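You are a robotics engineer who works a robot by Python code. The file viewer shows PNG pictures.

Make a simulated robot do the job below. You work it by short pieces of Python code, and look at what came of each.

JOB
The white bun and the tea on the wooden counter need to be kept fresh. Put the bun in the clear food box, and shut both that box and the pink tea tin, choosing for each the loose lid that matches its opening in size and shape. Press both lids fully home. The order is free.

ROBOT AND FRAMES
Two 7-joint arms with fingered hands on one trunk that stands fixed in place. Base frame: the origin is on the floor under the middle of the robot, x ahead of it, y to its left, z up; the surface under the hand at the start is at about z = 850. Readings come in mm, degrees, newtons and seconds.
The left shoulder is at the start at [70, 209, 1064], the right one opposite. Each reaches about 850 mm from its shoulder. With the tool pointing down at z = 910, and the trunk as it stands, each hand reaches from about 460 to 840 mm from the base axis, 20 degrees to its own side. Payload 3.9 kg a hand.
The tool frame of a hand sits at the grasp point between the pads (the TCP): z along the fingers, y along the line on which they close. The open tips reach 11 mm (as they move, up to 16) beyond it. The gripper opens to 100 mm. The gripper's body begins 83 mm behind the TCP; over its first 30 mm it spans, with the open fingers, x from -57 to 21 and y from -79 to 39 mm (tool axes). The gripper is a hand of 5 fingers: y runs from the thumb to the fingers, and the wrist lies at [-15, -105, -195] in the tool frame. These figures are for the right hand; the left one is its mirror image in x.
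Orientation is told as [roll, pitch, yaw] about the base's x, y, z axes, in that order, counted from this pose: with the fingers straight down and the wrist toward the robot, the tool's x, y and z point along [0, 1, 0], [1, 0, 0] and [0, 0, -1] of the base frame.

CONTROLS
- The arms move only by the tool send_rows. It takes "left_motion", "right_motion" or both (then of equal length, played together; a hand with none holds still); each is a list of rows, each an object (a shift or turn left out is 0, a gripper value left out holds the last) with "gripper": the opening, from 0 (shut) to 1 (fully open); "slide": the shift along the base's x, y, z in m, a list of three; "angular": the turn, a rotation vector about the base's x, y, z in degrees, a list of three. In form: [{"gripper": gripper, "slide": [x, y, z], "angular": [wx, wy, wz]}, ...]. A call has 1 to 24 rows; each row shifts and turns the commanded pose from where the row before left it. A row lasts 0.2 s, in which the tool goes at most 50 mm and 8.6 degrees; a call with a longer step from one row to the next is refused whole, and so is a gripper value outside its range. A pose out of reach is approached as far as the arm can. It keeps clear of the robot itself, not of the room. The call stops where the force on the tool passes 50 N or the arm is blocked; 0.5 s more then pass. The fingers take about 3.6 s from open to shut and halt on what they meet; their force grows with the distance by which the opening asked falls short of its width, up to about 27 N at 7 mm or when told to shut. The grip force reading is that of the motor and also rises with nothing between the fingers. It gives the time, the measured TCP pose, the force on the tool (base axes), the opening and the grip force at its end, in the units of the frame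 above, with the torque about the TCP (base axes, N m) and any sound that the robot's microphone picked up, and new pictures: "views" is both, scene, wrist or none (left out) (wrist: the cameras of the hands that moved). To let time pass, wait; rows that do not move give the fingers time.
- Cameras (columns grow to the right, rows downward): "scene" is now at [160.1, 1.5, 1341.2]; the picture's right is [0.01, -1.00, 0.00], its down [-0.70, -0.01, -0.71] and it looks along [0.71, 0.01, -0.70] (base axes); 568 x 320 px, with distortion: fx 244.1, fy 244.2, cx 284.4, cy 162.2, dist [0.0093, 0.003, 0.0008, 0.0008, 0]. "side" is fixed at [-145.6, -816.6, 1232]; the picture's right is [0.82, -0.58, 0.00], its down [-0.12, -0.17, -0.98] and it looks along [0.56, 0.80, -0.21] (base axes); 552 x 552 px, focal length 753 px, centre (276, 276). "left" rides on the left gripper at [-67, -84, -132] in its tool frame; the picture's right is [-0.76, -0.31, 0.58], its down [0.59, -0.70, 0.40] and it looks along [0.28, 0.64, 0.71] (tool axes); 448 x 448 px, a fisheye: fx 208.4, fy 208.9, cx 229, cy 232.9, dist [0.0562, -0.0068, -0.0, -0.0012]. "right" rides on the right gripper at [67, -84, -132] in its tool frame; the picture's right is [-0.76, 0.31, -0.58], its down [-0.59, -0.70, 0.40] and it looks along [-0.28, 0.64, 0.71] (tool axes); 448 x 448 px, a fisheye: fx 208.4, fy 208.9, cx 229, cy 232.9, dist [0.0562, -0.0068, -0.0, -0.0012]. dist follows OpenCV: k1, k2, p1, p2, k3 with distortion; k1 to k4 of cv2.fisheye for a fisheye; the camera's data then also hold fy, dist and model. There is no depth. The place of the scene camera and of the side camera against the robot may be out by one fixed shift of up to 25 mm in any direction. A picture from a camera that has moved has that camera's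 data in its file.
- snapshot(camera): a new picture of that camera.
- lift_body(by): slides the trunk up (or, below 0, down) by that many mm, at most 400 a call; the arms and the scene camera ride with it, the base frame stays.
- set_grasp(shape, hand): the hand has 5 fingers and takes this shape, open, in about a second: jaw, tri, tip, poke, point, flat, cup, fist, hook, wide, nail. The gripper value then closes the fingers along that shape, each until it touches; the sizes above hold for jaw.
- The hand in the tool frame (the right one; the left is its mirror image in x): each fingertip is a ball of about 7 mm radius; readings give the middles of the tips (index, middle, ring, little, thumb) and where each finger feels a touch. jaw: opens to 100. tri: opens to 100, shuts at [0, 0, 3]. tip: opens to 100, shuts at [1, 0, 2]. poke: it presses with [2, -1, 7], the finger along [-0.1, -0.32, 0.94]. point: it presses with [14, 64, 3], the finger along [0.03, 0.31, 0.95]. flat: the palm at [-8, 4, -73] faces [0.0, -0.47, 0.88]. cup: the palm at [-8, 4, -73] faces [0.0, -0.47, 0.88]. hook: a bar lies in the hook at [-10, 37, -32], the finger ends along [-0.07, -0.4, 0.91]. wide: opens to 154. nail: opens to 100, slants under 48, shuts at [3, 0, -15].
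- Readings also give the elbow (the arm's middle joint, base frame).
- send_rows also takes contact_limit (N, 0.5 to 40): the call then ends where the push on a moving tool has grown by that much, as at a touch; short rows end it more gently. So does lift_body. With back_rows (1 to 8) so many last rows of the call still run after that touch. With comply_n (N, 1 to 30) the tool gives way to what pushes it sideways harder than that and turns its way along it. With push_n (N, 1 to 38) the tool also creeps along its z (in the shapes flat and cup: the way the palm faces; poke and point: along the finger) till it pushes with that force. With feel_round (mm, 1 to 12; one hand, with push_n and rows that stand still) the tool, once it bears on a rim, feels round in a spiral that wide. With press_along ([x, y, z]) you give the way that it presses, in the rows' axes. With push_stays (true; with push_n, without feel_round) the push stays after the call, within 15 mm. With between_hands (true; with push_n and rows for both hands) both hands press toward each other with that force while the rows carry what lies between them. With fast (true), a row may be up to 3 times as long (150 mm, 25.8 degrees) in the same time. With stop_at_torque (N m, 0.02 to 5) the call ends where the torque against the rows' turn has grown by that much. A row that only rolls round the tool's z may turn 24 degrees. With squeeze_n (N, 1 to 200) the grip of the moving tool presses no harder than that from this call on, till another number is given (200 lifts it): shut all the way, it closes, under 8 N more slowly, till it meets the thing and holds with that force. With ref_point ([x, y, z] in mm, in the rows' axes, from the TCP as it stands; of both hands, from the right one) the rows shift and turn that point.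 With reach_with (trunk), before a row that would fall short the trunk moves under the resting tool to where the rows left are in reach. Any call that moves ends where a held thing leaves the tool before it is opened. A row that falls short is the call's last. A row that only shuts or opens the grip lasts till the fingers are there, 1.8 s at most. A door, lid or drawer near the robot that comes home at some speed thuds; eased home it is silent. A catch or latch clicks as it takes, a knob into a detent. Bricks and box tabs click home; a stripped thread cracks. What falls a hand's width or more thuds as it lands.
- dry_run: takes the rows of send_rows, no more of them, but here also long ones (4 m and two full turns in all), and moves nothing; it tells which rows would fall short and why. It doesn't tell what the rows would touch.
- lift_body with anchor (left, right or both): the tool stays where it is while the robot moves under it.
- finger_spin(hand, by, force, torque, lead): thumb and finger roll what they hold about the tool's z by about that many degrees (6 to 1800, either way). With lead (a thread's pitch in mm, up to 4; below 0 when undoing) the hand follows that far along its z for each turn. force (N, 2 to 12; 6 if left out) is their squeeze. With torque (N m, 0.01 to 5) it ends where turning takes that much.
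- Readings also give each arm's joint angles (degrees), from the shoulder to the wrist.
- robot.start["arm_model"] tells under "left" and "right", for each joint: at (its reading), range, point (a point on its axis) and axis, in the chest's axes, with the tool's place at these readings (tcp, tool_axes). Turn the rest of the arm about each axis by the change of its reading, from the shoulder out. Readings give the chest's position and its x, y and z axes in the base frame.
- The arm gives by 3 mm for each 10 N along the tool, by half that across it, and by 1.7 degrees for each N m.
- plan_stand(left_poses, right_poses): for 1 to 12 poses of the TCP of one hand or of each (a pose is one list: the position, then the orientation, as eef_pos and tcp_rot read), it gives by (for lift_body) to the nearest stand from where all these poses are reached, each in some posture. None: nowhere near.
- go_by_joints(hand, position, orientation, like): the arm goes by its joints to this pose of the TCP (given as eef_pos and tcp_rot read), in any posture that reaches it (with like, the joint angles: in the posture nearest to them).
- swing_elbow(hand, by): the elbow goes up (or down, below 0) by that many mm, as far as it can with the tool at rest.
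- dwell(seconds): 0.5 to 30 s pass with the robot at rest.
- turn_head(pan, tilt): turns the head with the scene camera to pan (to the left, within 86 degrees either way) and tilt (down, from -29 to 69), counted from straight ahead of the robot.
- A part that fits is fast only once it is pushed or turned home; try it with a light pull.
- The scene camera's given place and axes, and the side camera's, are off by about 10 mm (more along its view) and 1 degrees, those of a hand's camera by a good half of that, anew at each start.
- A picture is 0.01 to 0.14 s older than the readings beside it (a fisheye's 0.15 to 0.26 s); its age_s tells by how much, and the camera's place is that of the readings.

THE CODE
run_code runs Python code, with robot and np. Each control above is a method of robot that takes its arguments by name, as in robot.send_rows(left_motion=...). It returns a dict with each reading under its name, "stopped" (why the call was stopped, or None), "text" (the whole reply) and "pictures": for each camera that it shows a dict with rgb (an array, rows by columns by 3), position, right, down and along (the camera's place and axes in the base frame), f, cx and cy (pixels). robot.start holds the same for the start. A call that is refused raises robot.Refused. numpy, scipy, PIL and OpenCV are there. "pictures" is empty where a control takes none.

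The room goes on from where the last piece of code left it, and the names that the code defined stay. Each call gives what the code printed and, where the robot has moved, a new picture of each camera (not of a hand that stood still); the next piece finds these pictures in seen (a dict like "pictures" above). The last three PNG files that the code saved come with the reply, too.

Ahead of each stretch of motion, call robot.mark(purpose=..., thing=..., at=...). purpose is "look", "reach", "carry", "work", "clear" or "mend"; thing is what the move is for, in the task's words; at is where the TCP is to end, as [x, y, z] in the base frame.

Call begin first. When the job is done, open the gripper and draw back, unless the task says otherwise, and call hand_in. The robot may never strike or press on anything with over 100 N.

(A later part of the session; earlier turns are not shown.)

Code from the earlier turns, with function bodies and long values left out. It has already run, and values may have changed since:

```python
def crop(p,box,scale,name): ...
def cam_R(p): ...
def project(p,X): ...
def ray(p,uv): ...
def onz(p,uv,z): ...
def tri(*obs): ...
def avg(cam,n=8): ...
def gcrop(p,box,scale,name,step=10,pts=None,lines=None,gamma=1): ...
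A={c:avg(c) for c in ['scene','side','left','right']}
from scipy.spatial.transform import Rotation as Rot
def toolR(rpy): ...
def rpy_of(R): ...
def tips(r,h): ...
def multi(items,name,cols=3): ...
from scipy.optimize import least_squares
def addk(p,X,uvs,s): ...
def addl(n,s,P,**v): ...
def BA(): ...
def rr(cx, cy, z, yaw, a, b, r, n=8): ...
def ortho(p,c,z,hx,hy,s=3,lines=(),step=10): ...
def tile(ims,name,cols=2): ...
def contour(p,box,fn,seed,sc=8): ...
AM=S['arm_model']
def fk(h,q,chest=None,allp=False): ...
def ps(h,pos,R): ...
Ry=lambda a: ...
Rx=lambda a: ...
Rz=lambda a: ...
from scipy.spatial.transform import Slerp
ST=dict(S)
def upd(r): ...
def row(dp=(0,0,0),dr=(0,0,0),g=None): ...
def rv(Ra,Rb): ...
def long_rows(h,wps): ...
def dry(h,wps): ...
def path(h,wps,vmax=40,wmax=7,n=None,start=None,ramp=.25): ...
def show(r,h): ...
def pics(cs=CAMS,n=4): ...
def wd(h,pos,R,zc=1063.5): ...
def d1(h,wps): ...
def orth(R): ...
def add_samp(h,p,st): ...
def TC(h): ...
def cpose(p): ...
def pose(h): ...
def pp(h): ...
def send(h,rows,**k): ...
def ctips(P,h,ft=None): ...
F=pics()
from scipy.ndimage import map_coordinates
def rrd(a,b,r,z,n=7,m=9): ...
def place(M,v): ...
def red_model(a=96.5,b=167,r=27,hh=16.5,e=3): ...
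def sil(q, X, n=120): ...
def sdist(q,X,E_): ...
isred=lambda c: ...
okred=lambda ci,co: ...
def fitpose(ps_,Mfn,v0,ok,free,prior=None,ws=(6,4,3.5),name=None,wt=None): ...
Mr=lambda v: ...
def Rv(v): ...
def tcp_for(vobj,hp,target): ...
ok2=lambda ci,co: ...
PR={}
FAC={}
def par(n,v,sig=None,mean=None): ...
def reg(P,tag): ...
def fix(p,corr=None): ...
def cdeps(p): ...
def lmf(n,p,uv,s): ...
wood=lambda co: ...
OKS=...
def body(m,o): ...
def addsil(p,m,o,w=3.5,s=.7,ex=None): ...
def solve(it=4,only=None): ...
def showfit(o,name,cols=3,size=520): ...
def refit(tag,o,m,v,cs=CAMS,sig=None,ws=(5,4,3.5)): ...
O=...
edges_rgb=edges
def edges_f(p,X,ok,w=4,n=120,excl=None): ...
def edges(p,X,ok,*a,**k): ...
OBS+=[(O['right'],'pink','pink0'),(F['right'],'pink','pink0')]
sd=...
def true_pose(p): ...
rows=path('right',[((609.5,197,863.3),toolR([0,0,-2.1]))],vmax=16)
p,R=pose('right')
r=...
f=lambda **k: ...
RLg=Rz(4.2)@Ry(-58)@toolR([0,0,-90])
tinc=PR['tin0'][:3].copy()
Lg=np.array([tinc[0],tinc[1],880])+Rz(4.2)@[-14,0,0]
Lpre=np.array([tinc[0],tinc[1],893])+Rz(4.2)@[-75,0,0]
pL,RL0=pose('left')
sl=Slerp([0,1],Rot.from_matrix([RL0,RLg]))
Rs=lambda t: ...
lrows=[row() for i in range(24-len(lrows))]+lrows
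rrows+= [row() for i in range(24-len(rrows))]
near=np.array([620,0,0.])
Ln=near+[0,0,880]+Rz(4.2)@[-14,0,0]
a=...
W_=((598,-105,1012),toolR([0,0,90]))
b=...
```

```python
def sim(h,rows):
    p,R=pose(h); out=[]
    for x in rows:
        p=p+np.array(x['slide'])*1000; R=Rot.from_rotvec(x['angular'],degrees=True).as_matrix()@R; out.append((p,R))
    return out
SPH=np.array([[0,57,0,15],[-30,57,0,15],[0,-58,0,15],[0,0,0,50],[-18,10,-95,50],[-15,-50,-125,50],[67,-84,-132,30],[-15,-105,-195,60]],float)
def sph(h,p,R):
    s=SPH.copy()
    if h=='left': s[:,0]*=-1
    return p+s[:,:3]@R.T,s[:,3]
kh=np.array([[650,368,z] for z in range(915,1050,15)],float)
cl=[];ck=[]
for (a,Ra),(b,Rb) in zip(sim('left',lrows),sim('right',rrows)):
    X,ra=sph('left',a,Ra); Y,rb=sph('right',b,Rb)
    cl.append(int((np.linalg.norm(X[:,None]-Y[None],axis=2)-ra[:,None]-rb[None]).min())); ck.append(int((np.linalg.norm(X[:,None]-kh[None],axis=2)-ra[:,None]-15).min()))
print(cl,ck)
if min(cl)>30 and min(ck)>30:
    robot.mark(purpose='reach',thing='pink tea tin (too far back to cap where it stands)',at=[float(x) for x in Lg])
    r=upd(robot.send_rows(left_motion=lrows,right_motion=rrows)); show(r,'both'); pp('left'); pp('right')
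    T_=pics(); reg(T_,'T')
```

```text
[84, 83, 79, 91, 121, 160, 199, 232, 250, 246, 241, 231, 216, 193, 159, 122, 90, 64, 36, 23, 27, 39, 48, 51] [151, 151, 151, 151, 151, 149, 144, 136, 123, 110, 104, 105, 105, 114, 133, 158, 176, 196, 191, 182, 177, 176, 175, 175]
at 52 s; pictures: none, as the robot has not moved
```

```python
rrows=path('right',[((609,190,905),toolR([0,0,2])),((603,20,985),toolR([0,0,50])),((598,-125,1010),toolR([0,0,90]))],n=15); rrows+=[row() for i in range(24-len(rrows))]
d=robot.dry_run(left_motion=lrows,right_motion=rrows)['text']; print(d)
if d.startswith('every'):
    robot.mark(purpose='reach',thing='pink tea tin (too far back to cap where it stands)',at=[float(x) for x in Lg])
    r=upd(robot.send_rows(left_motion=lrows,right_motion=rrows)); show(r,'both'); pp('left'); pp('right')
    T_=pics(); reg(T_,'T')
```

```text
every row is in reach
left fingertips at the last pose, as now bent (base frame): [[787.0, -29.0, 887.0], [799.0, -30.0, 899.0], [805.0, -30.0, 916.0], [795.0, -27.0, 939.0], [784.0, 84.0, 890.0]]
right fingertips at the last pose, as now bent (base frame): [[589.0, -79.0, 1008.0], [606.0, -80.0, 1007.0], [620.0, -143.0, 1058.0], [629.0, -142.0, 1067.0], [597.0, -170.0, 1008.0]]
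t 57.2 stopped None
   left_eef_pos: [786.6, 26.2, 891.1]
   left_tcp_rot: [58.0, 0.1, -85.9]
   left_contact_force: [0.2, 0.6, 0.1]
   left_ft_torque: [-0.03, 0.01, 0.0]
   left_grip_width: 99.8
   left_grip_force: 0.1
   left_shape: jaw
   left_fingertips: [[-6.1, 54.8, -0.1], [10.9, 56.5, 4.0], [28.1, 57.6, 0.0], [43.2, 53.7, -21.1], [-0.8, -58.7, 2.6]]
   left_joint angles: [115.4, 6.6, 26.6, 64.2, -99.8, 15.4, -15.5]
   left_elbow: [342.0, 229.3, 1162.6]
   right_eef_pos: [598.6, -124.3, 1010.5]
   right_tcp_rot: [0.1, 0.1, 89.8]
   right_contact_force: [1.0, -0.8, -0.9]
   right_ft_torque: [0.03, 0.01, -0.04]
   right_grip_width: 76.1
   right_grip_force: 17.8
   right_shape: tri
   right_fingertips: [[9.1, 44.9, 3.7], [-9.2, 44.7, 3.6], [-23.3, -18.6, -55.1], [-31.9, -16.7, -62.2], [-0.3, -46.3, 2.4]]
   right_touch: [[9.7, 40.6, 1.7], [-9.7, 40.9, 4.2], -, -, [0.1, -40.8, 2.9]]
   right_joint angles: [101.1, 36.9, 96.3, 64.5, -22.8, -104.6, -24.9]
   right_elbow: [310.1, -357.6, 1113.6]
   left joints allow a turn about the tool's z of: [70.0, 0.0]
   right joints allow a turn about the tool's z of: [190.0, -40.0]
   chest position: [0.9, -0.6, 1062.7]
  CAMPOSE left [785.4  27.  892.5] [ 57.99   0.13 -85.91]
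  CAMPOSE right [ 598.  -125.5 1009.7] [ 0.12  0.27 89.64]
at 57 s; pictures: scene, right, left, side
```

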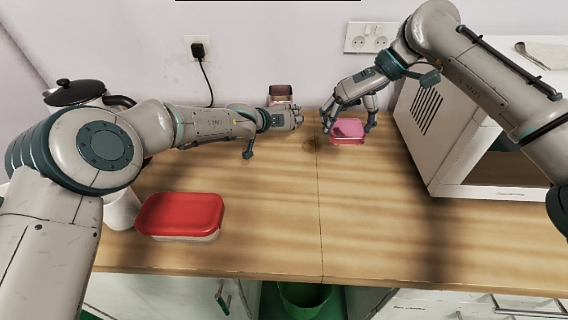

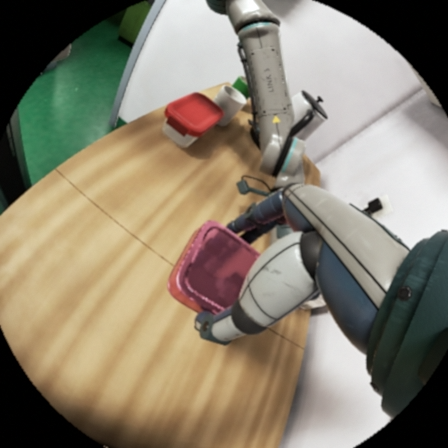

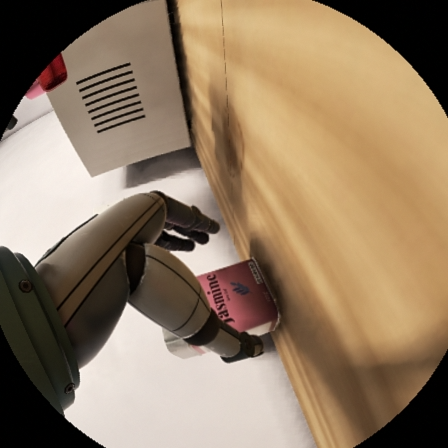

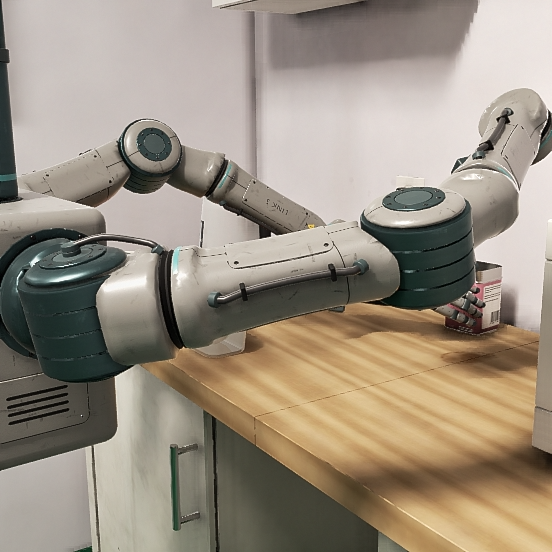

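```python
def tinlines(v):
    s=PR['s_tin']; return [place(rr(0,0,z,0,s[0]+d,s[0]+d,s[1]),v) for z,d in((0,0),(-17,1.5),(-112.5,1.5))]
multi([(fix(T_['left']),(140,200,320,380),4,dict(lines=tinlines(PR['tin0']),step=0,pts=[PR['l_leaf']])),(fix(T_['side']),(420,250,520,350),6,dict(lines=tinlines(PR['tin0']),step=0,pts=ctips(T_,'left'))),(fix(T_['scene']),(230,70,390,170),5,dict(lines=tinlines(PR['tin0']),step=0,pts=ctips(T_,'left')))],'a.png',2)
rows=path('left',[(Lg,RLg)],vmax=14); print(len(rows)); print(robot.dry_run(left_motion=rows)['text'])
print(dry('left',[(Lg,RLg),(Lg+[-5,0,15],RLg),(Ln+[0,0,15],RLg),(Ln,RLg),(Ln+[0,0,15],RLg),(Lg+[-10,0,15],RLg),(Lg+[-10,0,0],RLg)]))
def ik(h,pos,R,q0,w=.02):
    lo,hi=np.array(AM[h]['range']).T
    def f(q):
        p,Rt=fk(h,q); return np.r_[p-pos,rv(Rt,R)*5,(q-q0)*w]
    return least_squares(f,np.clip(q0,lo+.01,hi-.01),bounds=(lo,hi)).x
q=np.array(ST['left_joint angles']); cur=pose('left')[0]
for tgt in[Lg,Ln+[0,0,15]]:
    for t in np.linspace(0,1,9)[1:]:
        q=ik('left',cur+(tgt-cur)*t,RLg,q); print((cur+(tgt-cur)*t).round(0),q.round(0),fk('left',q,allp=True)[2][3].round(0))
    cur=tgt
```

```text
6
every row is in reach
left fingertips at the last pose, as now bent (base frame): [[845.0, -26.0, 874.0], [858.0, -27.0, 887.0], [864.0, -27.0, 903.0], [854.0, -24.0, 927.0], [843.0, 88.0, 877.0]]
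every row is in reach
left fingertips at the last pose, as now bent (base frame): [[836.0, -25.0, 874.0], [848.0, -26.0, 887.0], [854.0, -27.0, 903.0], [844.0, -23.0, 927.0], [833.0, 88.0, 878.0]]
[793.  27. 891.] [ 115.    5.   24.   62. -102.   17.  -12.] [ 343.  221. 1159.]
[800.  28. 889.] [ 114.    3.   22.   58. -104.   19.   -8.] [ 345.  212. 1154.]
[808.  28. 888.] [ 112.    1.   19.   55. -107.   21.   -4.] [ 347.  204. 1147.]
[815.  29. 886.] [ 111.   -1.   17.   51. -109.   23.   -0.] [ 350.  196. 1138.]
[822.  29. 885.] [ 109.   -2.   14.   47. -111.   25.    4.] [ 352.  189. 1129.]
[830.  30. 883.] [ 106.   -4.   12.   42. -113.   27.    8.] [ 354.  183. 1117.]
[837.  30. 882.] [ 104.   -5.    9.   37. -115.   29.   12.] [ 355.  177. 1102.]
[844.  30. 880.] [ 100.   -7.    5.   30. -118.   31.   18.] [ 357.  172. 1084.]
[815.  27. 882.] [ 110.   -1.   18.   51. -109.   22.   -1.] [ 351.  197. 1135.]
[785.  23. 884.] [114.   7.  28.  64. -97.  15. -19.] [ 343.  229. 1158.]
[755.  19. 886.] [121.   4.  21.  75. -73.  20. -39.] [ 330.  218. 1190.]
[725.  15. 888.] [128.   1.  17.  84. -61.  25. -48.] [ 316.  203. 1217.]
[695.  11. 889.] [133.  -2.  15.  93. -54.  30. -54.] [ 301.  190. 1238.]
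[666.   7. 891.] [138.  -5.  14. 100. -50.  35. -58.] [ 285.  177. 1256.]
[636.   3. 893.] [142.  -7.  14. 107. -46.  39. -61.] [ 268.  166. 1271.]
[606.  -1. 895.] [146.  -9.  15. 114. -42.  42. -64.] [ 251.  155. 1283.]
at 57 s; pictures: scene, side, a.png
```

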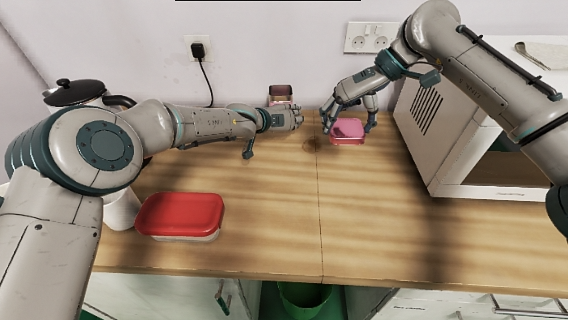

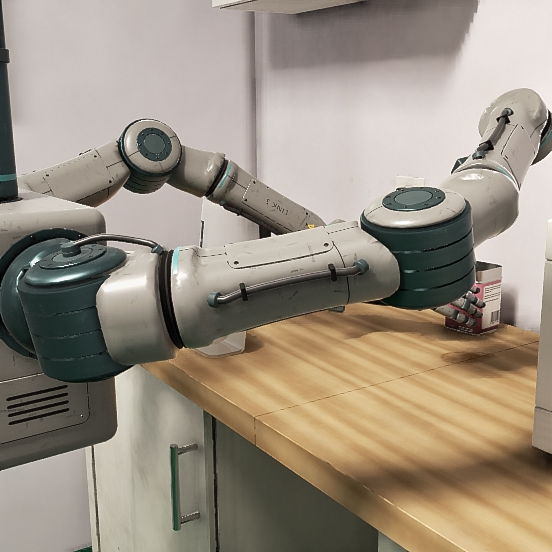

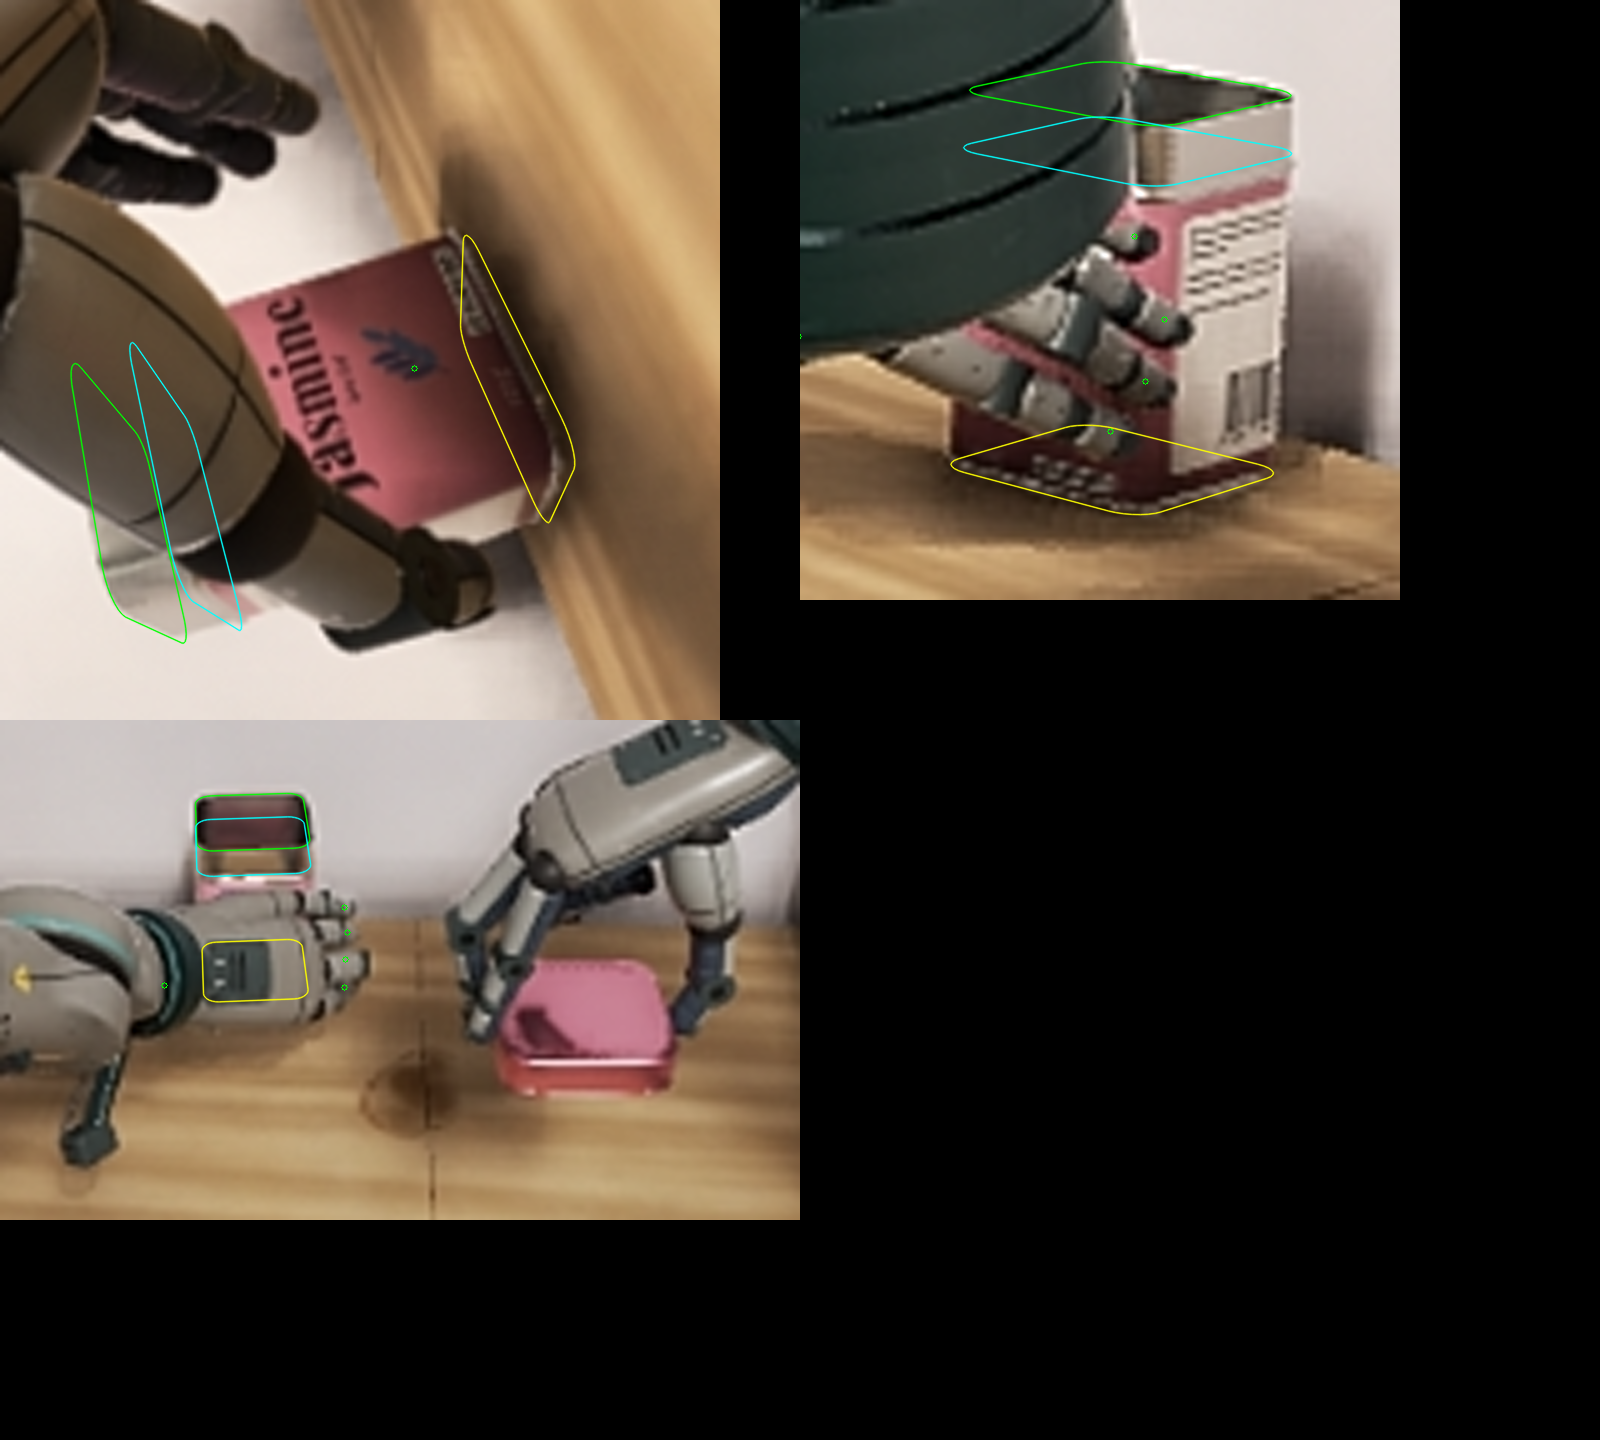

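```python
rows=path('left',[(Lg+[0,-1,0],RLg)],vmax=14)
r=send('left',rows)
if r['stopped'] is None and np.linalg.norm(r['left_contact_force'])<3:
    r=send('left',[row(g=0)],squeeze_n=10)
U=pics(); reg(U,'U')
TLn=tinlines(PR['tin0'])
multi([(fix(U['left']),(110,170,320,380),3,dict(lines=TLn,step=0)),(fix(U['side']),(420,250,520,350),6,dict(lines=TLn,step=0)),(fix(U['scene']),(240,70,320,150),7,dict(lines=TLn,step=0))],'u.png',3)
```

```text
t 58.8 stopped None
   left_eef_pos: [845.0, 29.2, 880.0]
   left_tcp_rot: [57.8, -0.2, -85.6]
   left_contact_force: [-0.2, -0.2, -0.3]
   left_ft_torque: [0.03, -0.01, -0.01]
   left_grip_width: 99.8
   left_grip_force: 0.1
   left_shape: jaw
   left_fingertips: [[-6.1, 54.8, -0.1], [10.9, 56.5, 4.0], [28.1, 57.6, 0.0], [43.2, 53.7, -21.1], [-0.8, -58.7, 2.6]]
   left_touch: [-, -, -, [46.2, 33.1, -42.6], -]
   left_joint angles: [99.5, -7.2, 3.7, 29.2, -117.2, 31.4, 18.4]
   left_elbow: [358.2, 172.1, 1081.2]
   left joints allow a turn about the tool's z of: [0.0, -20.0]
   chest position: [0.7, -0.5, 1062.7]
  CAMPOSE left [844.5  31.1 879.7] [ 57.82  -0.24 -85.55]
t 60.9 stopped None
   left_eef_pos: [845.2, 31.5, 878.8]
   left_tcp_rot: [57.8, -0.1, -85.5]
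   left_contact_force: [-0.4, 0.1, -0.4]
   left_mean force: [-0.41, -0.41, 0.09]
   left_ft_torque: [0.07, -0.01, 0.0]
   left_grip_width: 65.5
   left_grip_force: 9.5
   left_shape: jaw
   left_fingertips: [[-5.9, 35.7, 4.1], [11.4, 38.4, 4.0], [26.8, 38.4, 0.4], [42.2, 52.7, -21.3], [-0.1, -45.0, 3.2]]
   left_touch: [[-5.2, 31.6, 4.9], [11.5, 33.7, 3.6], [26.5, 32.8, -0.7], -, [0.4, -40.7, 4.7]]
   left_joint angles: [99.6, -7.1, 3.8, 29.4, -117.1, 31.2, 18.3]
   left_elbow: [358.2, 172.1, 1081.2]
   left joints allow a turn about the tool's z of: [0.0, -20.0]
   chest position: [0.7, -0.3, 1062.7]
  CAMPOSE left [845.7  32.5 878.6] [ 57.76  -0.23 -85.43]
at 61 s; pictures: scene, left, side, u.png
```

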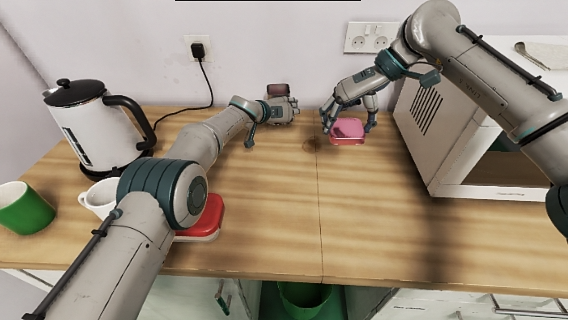

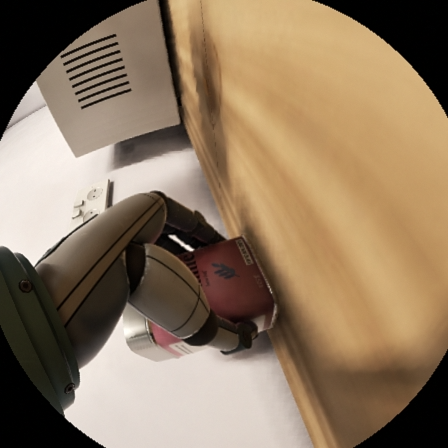

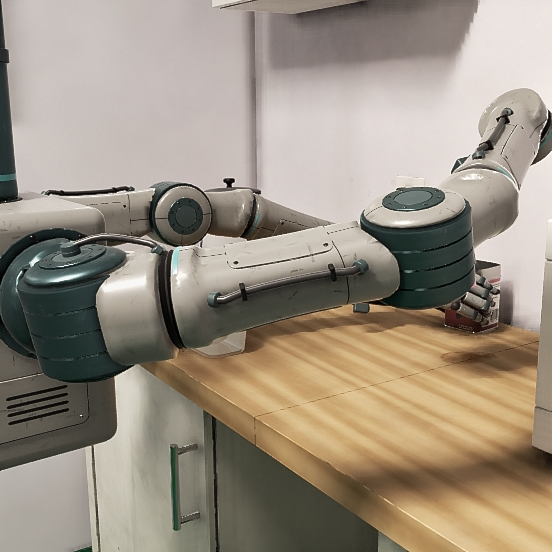

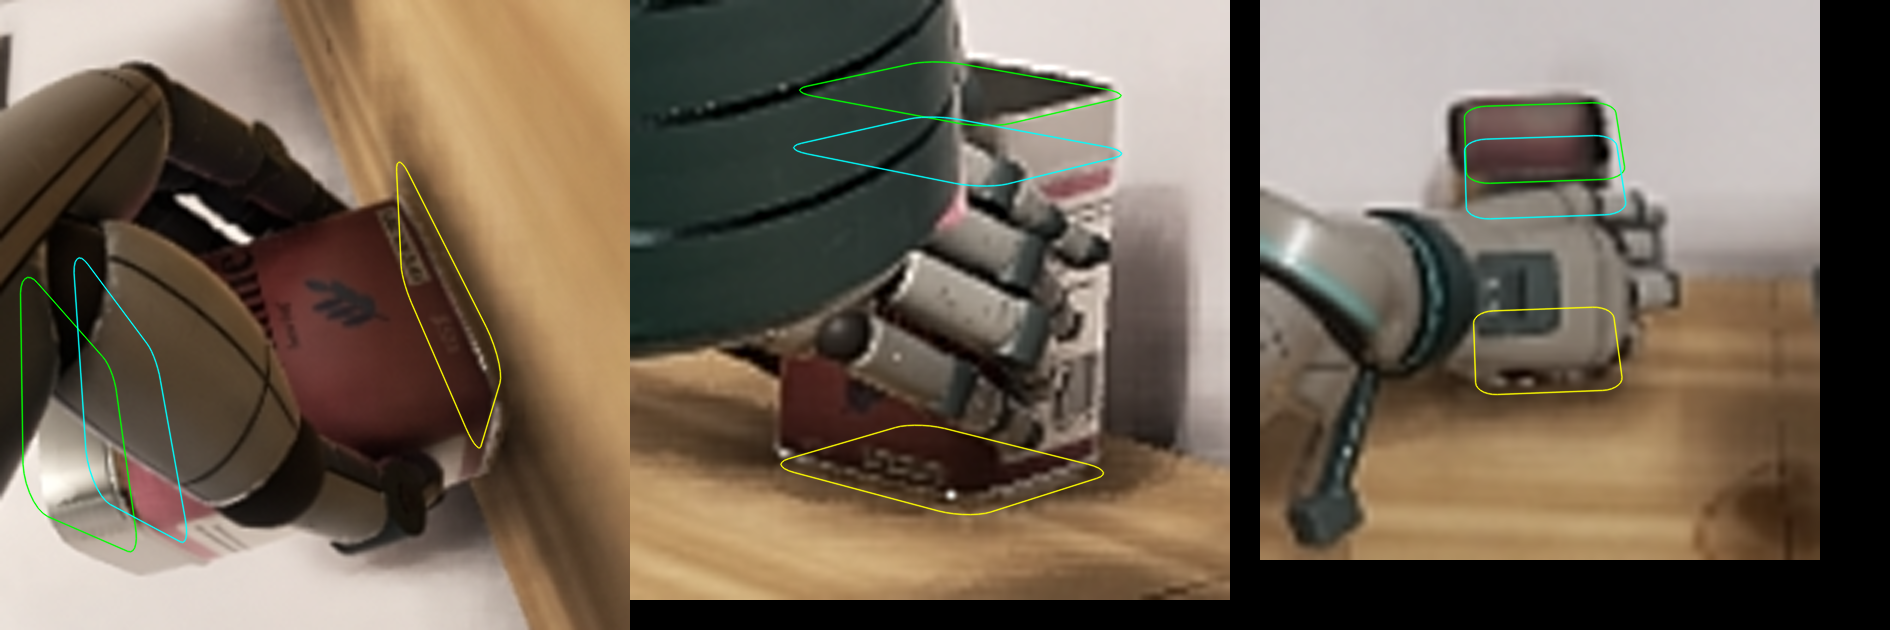

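```python
pL,RL1=pose('left')
Ln=np.array([604,-5,880.])
robot.mark(purpose='carry',thing='pink tea tin, nearer so that the lid can reach it',at=[604,-5,879])
rows=path('left',[(pL+[-12,-1,13],RL1),((725,14,895),RL1),(Ln+[14,2,13],RL1),(Ln+[0,0,7],RL1)],vmax=24)
print(len(rows)); d=robot.dry_run(left_motion=rows)['text']; print(d)
if d.startswith('every'):
    r=send('left',rows+[row(),row()])
    V=pics(); reg(V,'V')
```

```text
14
every row is in reach
left fingertips at the last pose, as now bent (base frame): [[605.0, -45.0, 881.0], [615.0, -47.0, 895.0], [621.0, -46.0, 910.0], [612.0, -61.0, 936.0], [602.0, 36.0, 886.0]]
t 64.4 stopped None
   left_eef_pos: [602.6, -8.2, 887.9]
   left_tcp_rot: [57.8, -0.4, -85.8]
   left_contact_force: [-0.1, 0.2, -1.7]
   left_mean force: [0.0, 0.14, -2.57]
   left_ft_torque: [-0.05, 0.05, -0.02]
   left_grip_width: 65.8
   left_grip_force: 10.3
   left_shape: jaw
   left_fingertips: [[-6.4, 37.0, 4.4], [11.4, 38.4, 4.0], [27.4, 38.9, 1.3], [42.2, 52.7, -21.3], [-1.3, -45.1, 3.2]]
   left_touch: [[-6.1, 32.0, 4.9], [11.5, 32.9, 4.3], [27.2, 33.4, 0.1], -, [-0.4, -39.7, 4.0]]
   left_joint angles: [144.2, -6.4, 17.3, 114.0, -38.3, 41.2, -69.8]
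   left_elbow: [260.3, 167.3, 1279.7]
   left joints allow a turn about the tool's z of: [160.0, -360.0]
   chest position: [0.6, 0.6, 1063.7]
  CAMPOSE left [601.   -7.  887.7] [ 57.78  -0.35 -85.81]
at 64 s; pictures: scene, left, side
```

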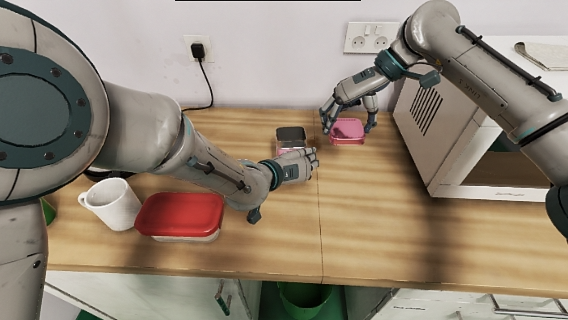

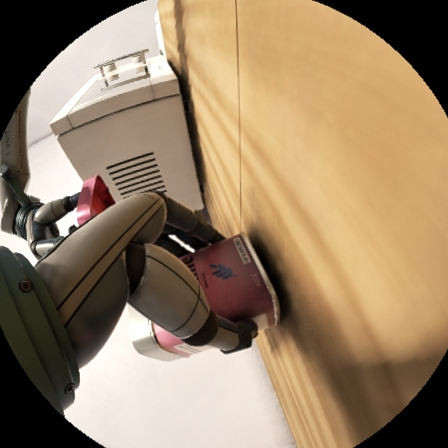

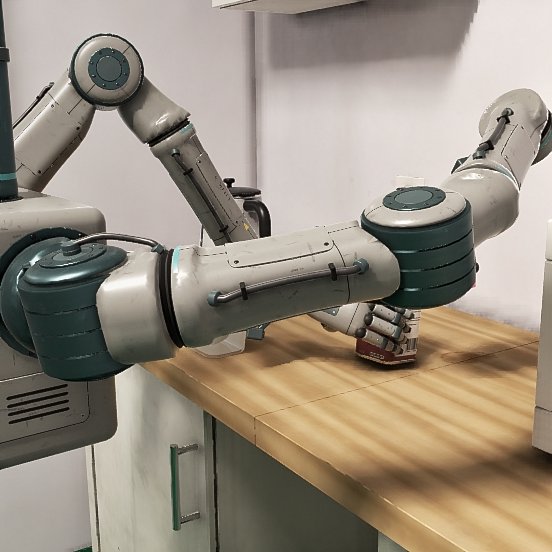

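```python
def tinlines(v):
    s=PR['s_tin']; return [place(rr(0,0,z,0,s[0]+d,s[0]+d,s[1]),v) for z,d in((0,0),(-20,2),(-112,2))]
vt=np.array([628,2,968,-2,5,4.]); TLn=tinlines(vt)
gcrop(fix(V['left']),(115,215,300,375),6,'a.png',10,lines=TLn)
multi([(fix(V['side']),(345,290,430,380),7,dict(lines=TLn)),(fix(V['scene']),(262,115,332,190),9,dict(lines=TLn)),(fix(V['right']),(190,150,330,290),4,dict(lines=TLn))],'b.png',3)
```

```text
at 64 s; pictures: a.png, b.png
```

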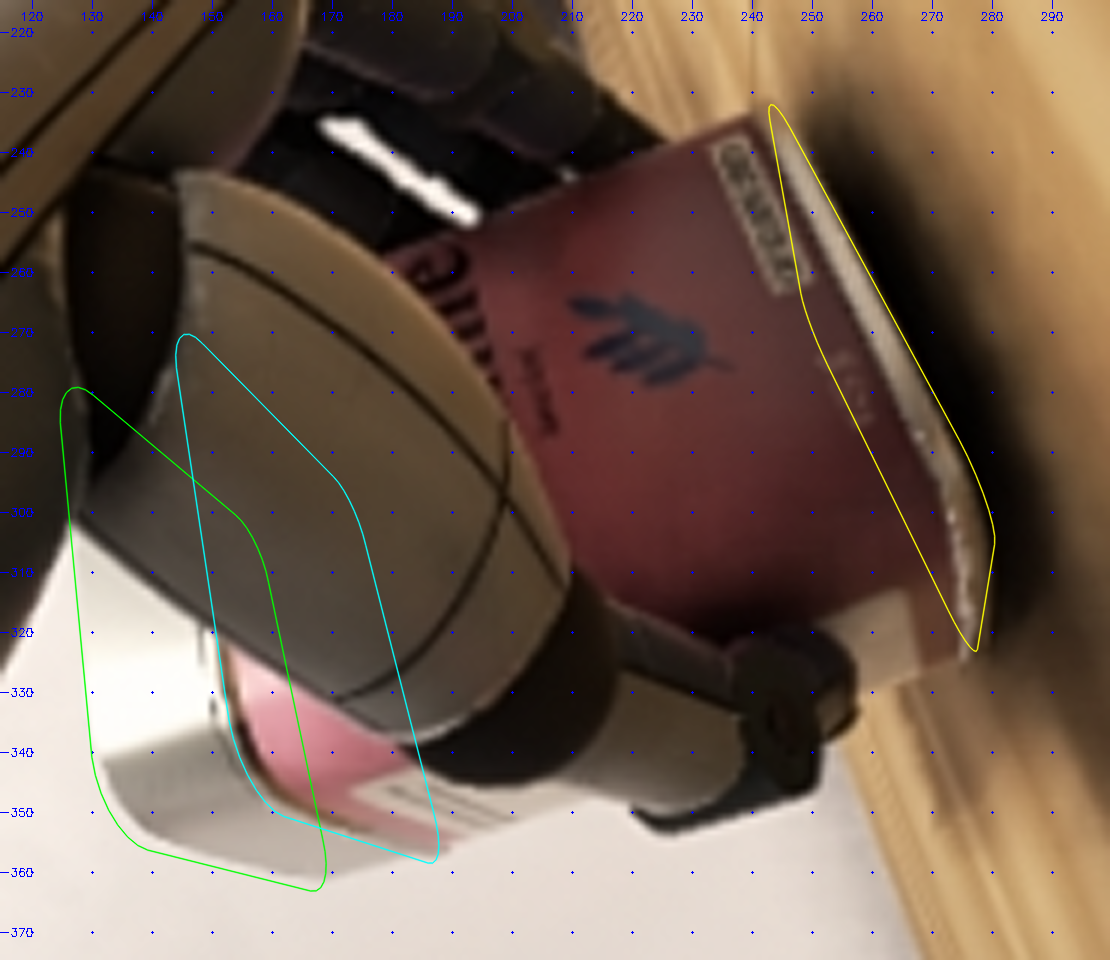

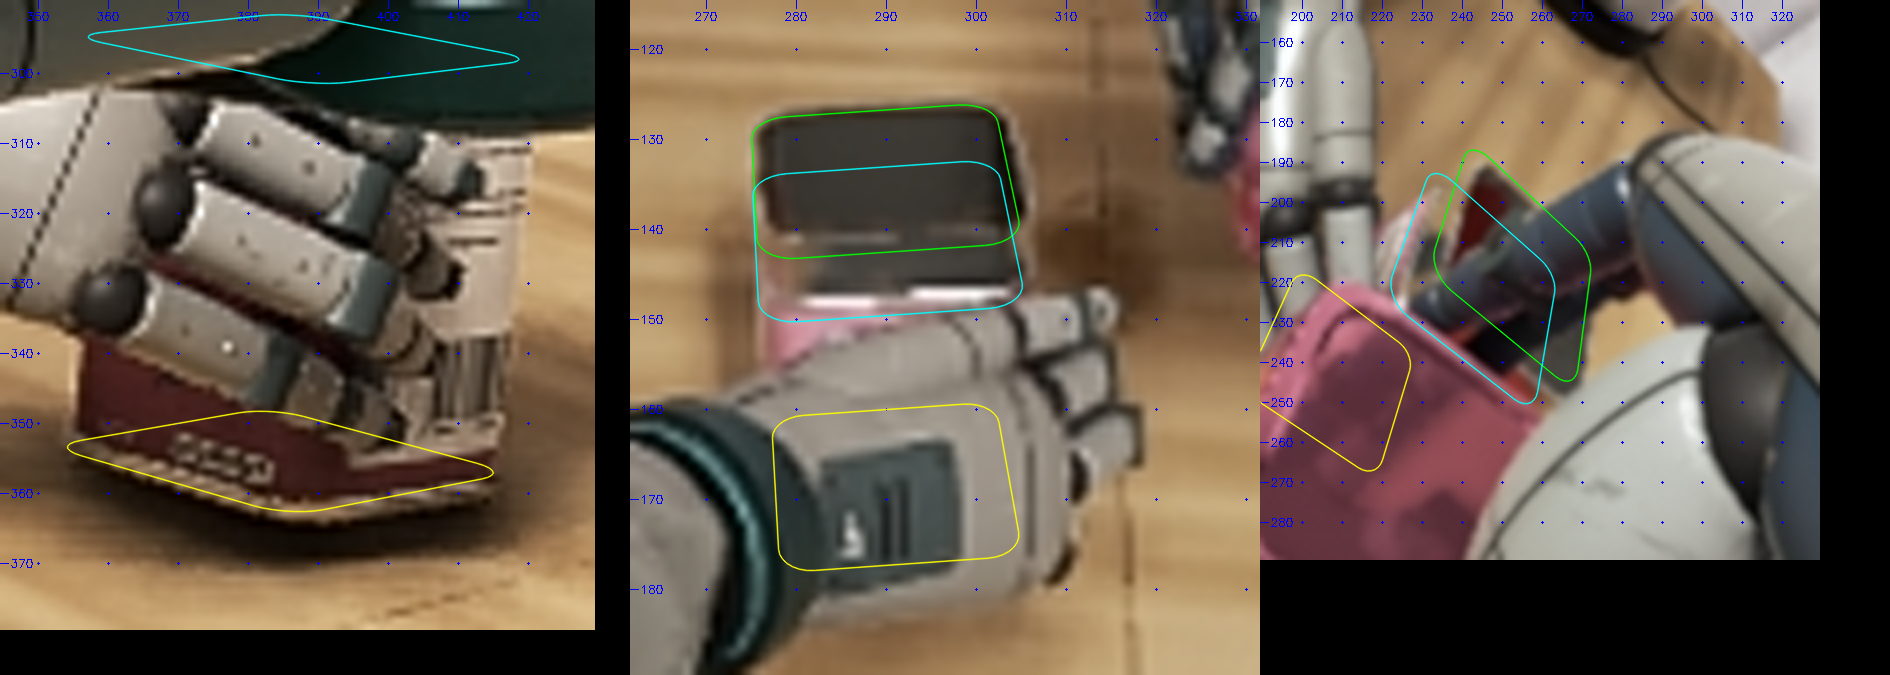

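```python
def ringd(q,X,E_):
    P=project(q,X); a=P[:-1]; d=P[1:]-a; L2=(d**2).sum(1)+1e-9; out=[]
    for e in E_:
        t=np.clip(((e-a)*d).sum(1)/L2,0,1); v=e-(a+t[:,None]*d); k=(v**2).sum(1).argmin(); out.append((v[k,0]*d[k,1]-v[k,1]*d[k,0])/np.sqrt(L2[k]))
    return np.array(out)
def tin_full():
    s=PR['s_tin']; return np.vstack([rrd(s[0],s[0],s[1],0),rrd(s[0]+1.5,s[0]+1.5,s[1],-20),rrd(s[0]+1.5,s[0]+1.5,s[1],-112)])
def addman(p,o,sil_=None,top=None,s=.6):
    if sil_: e=np.array(sil_,float); FAC['ms_%d_%s'%(id(p),o)]=(cdeps(p)+[o],lambda:sdist(fix(p),place(tin_full(),PR[o]),e)/s)
    if top: e2=np.array(top,float); FAC['mt_%d_%s'%(id(p),o)]=(cdeps(p)+[o],lambda:ringd(fix(p),tinlines(PR[o])[0],e2)/s)
par('tin1',vt,[50,50,50,8,8,10])
addman(V['left'],'tin1',sil_=[(132,342),(134.7,349.5),(140,354.5),(150,358),(160,360.3),(166,361),(178,359),(200,352.7),(212,348),(263,329.5),(272,325.7),(277.8,318),(278.8,305),(275,293),(266,274.5),(256,255),(246,236.5),(235,235.5),(227,238.7),(211,244.8)])
addman(V['side'],'tin1',sil_=[(355.7,340),(355.3,351),(360,357.2),(375,361.5),(388,364),(405,361.7),(413,359.7),(416.2,350),(418.5,330),(420.4,312)])
addman(V['scene'],'tin1',top=[(282,126.8),(298,125.9),(275.5,131),(276,138),(303.8,130),(305.6,137.5),(283,141.3),(297,140.2)],s=.4)
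addman(V['right'],'tin1',top=[(241.5,197),(238.3,211),(249,194.5)])
lmf('leaf',T_['left'],np.array([240.5,288.5]),1.0)
sd=solve(5,['tin1',V['left']['key'],V['right']['key'],'c_left',T_['left']['key'],'p_left0'])
for n in sd: print(n,PR[n].round(2),sd[n].round(2))
TLn=tinlines(PR['tin1']); print(TLn[2][:,2].min(),TLn[2][:,2].max())
multi([(fix(V['left']),(115,215,300,375),3,dict(lines=TLn,step=0)),(fix(V['side']),(345,290,430,380),6,dict(lines=TLn,step=0)),(fix(V['scene']),(262,115,332,190),7,dict(lines=TLn,step=0))],'b.png',3)
```

```text
cost 56.2
tin1 [633.77   0.12 965.96  -0.98   7.31   4.4 ] [0.65 0.49 0.5  0.3  0.38 0.64]
p_left[149, 22, 300] [ 0.17  0.01  0.48 -0.02 -0.03  0.01] [0.51 0.53 0.51 0.11 0.11 0.12]
p_rightV [ 0.02 -0.2  -0.04 -0.04 -0.01 -0.  ] [0.53 0.58 0.6  0.11 0.11 0.12]
c_left [ 2.46 -4.51 -0.91  0.17 -0.39 -0.01] [0.52 0.6  0.55 0.12 0.11 0.12]
p_left[211, 33, 302] [ 0.24  0.19 -0.07  0.03 -0.03  0.01] [0.56 0.58 0.6  0.12 0.12 0.12]
p_left0 [-0.35 -0.3  -0.43  0.    0.04 -0.02] [0.49 0.52 0.51 0.11 0.1  0.11]
849.8715010242921 859.8975040723265
at 64 s; pictures: b.png
```

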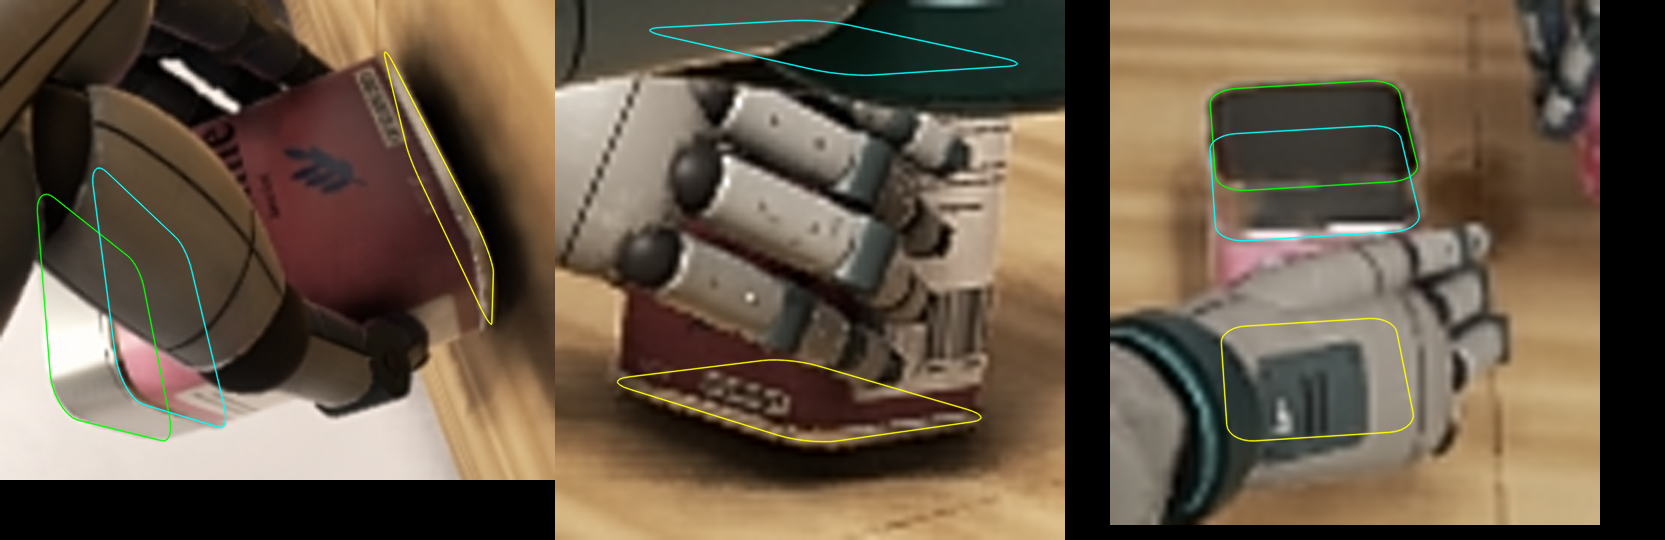

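```python
robot.mark(purpose='carry',thing='pink tea tin onto the counter',at=[598,-7,878])
r=send('left',[row((-.6,0,-1.9),(.15,-.35,0)) for i in range(6)]+[row(),row()],contact_limit=10)
W1=pics(); reg(W1,'W')
vt=np.array([620,-2,962,0,0,4.4]); TLn=tinlines(vt)
gcrop(fix(W1['left']),(110,215,300,375),6,'w1.png',10,lines=TLn)
multi([(fix(W1['side']),(345,290,430,380),7,dict(lines=TLn)),(fix(W1['scene']),(262,115,332,190),9,dict(lines=TLn)),(fix(W1['right']),(195,170,285,270),6,dict(lines=TLn))],'w2.png',3)
```

```text
t 66.3 stopped None
   left_eef_pos: [600.0, -8.4, 879.0]
   left_tcp_rot: [60.3, 0.4, -85.8]
   left_contact_force: [0.0, 0.7, 3.7]
   left_mean force: [-0.18, 0.9, 3.6]
   left_ft_torque: [-0.14, -0.04, -0.01]
   left_grip_width: 65.9
   left_grip_force: 9.6
   left_shape: jaw
   left_fingertips: [[-6.6, 37.0, 4.1], [11.4, 38.4, 4.0], [27.2, 38.2, 0.4], [42.2, 52.7, -21.3], [1.2, -45.1, 2.5]]
   left_touch: [[-5.0, 31.8, 5.2], [11.1, 33.4, 4.1], [27.2, 32.4, 0.1], -, [2.2, -40.0, 3.5]]
   left_joint angles: [143.2, -9.7, 16.2, 114.8, -36.6, 46.6, -73.8]
   left_elbow: [263.6, 151.9, 1272.3]
   left joints allow a turn about the tool's z of: [140.0, -360.0]
   chest position: [-0.7, 0.2, 1063.9]
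  CAMPOSE left [597.8  -8.1 877.9] [ 60.29   0.38 -85.86]
at 66 s; pictures: scene, left, side, w1.png, w2.png
```

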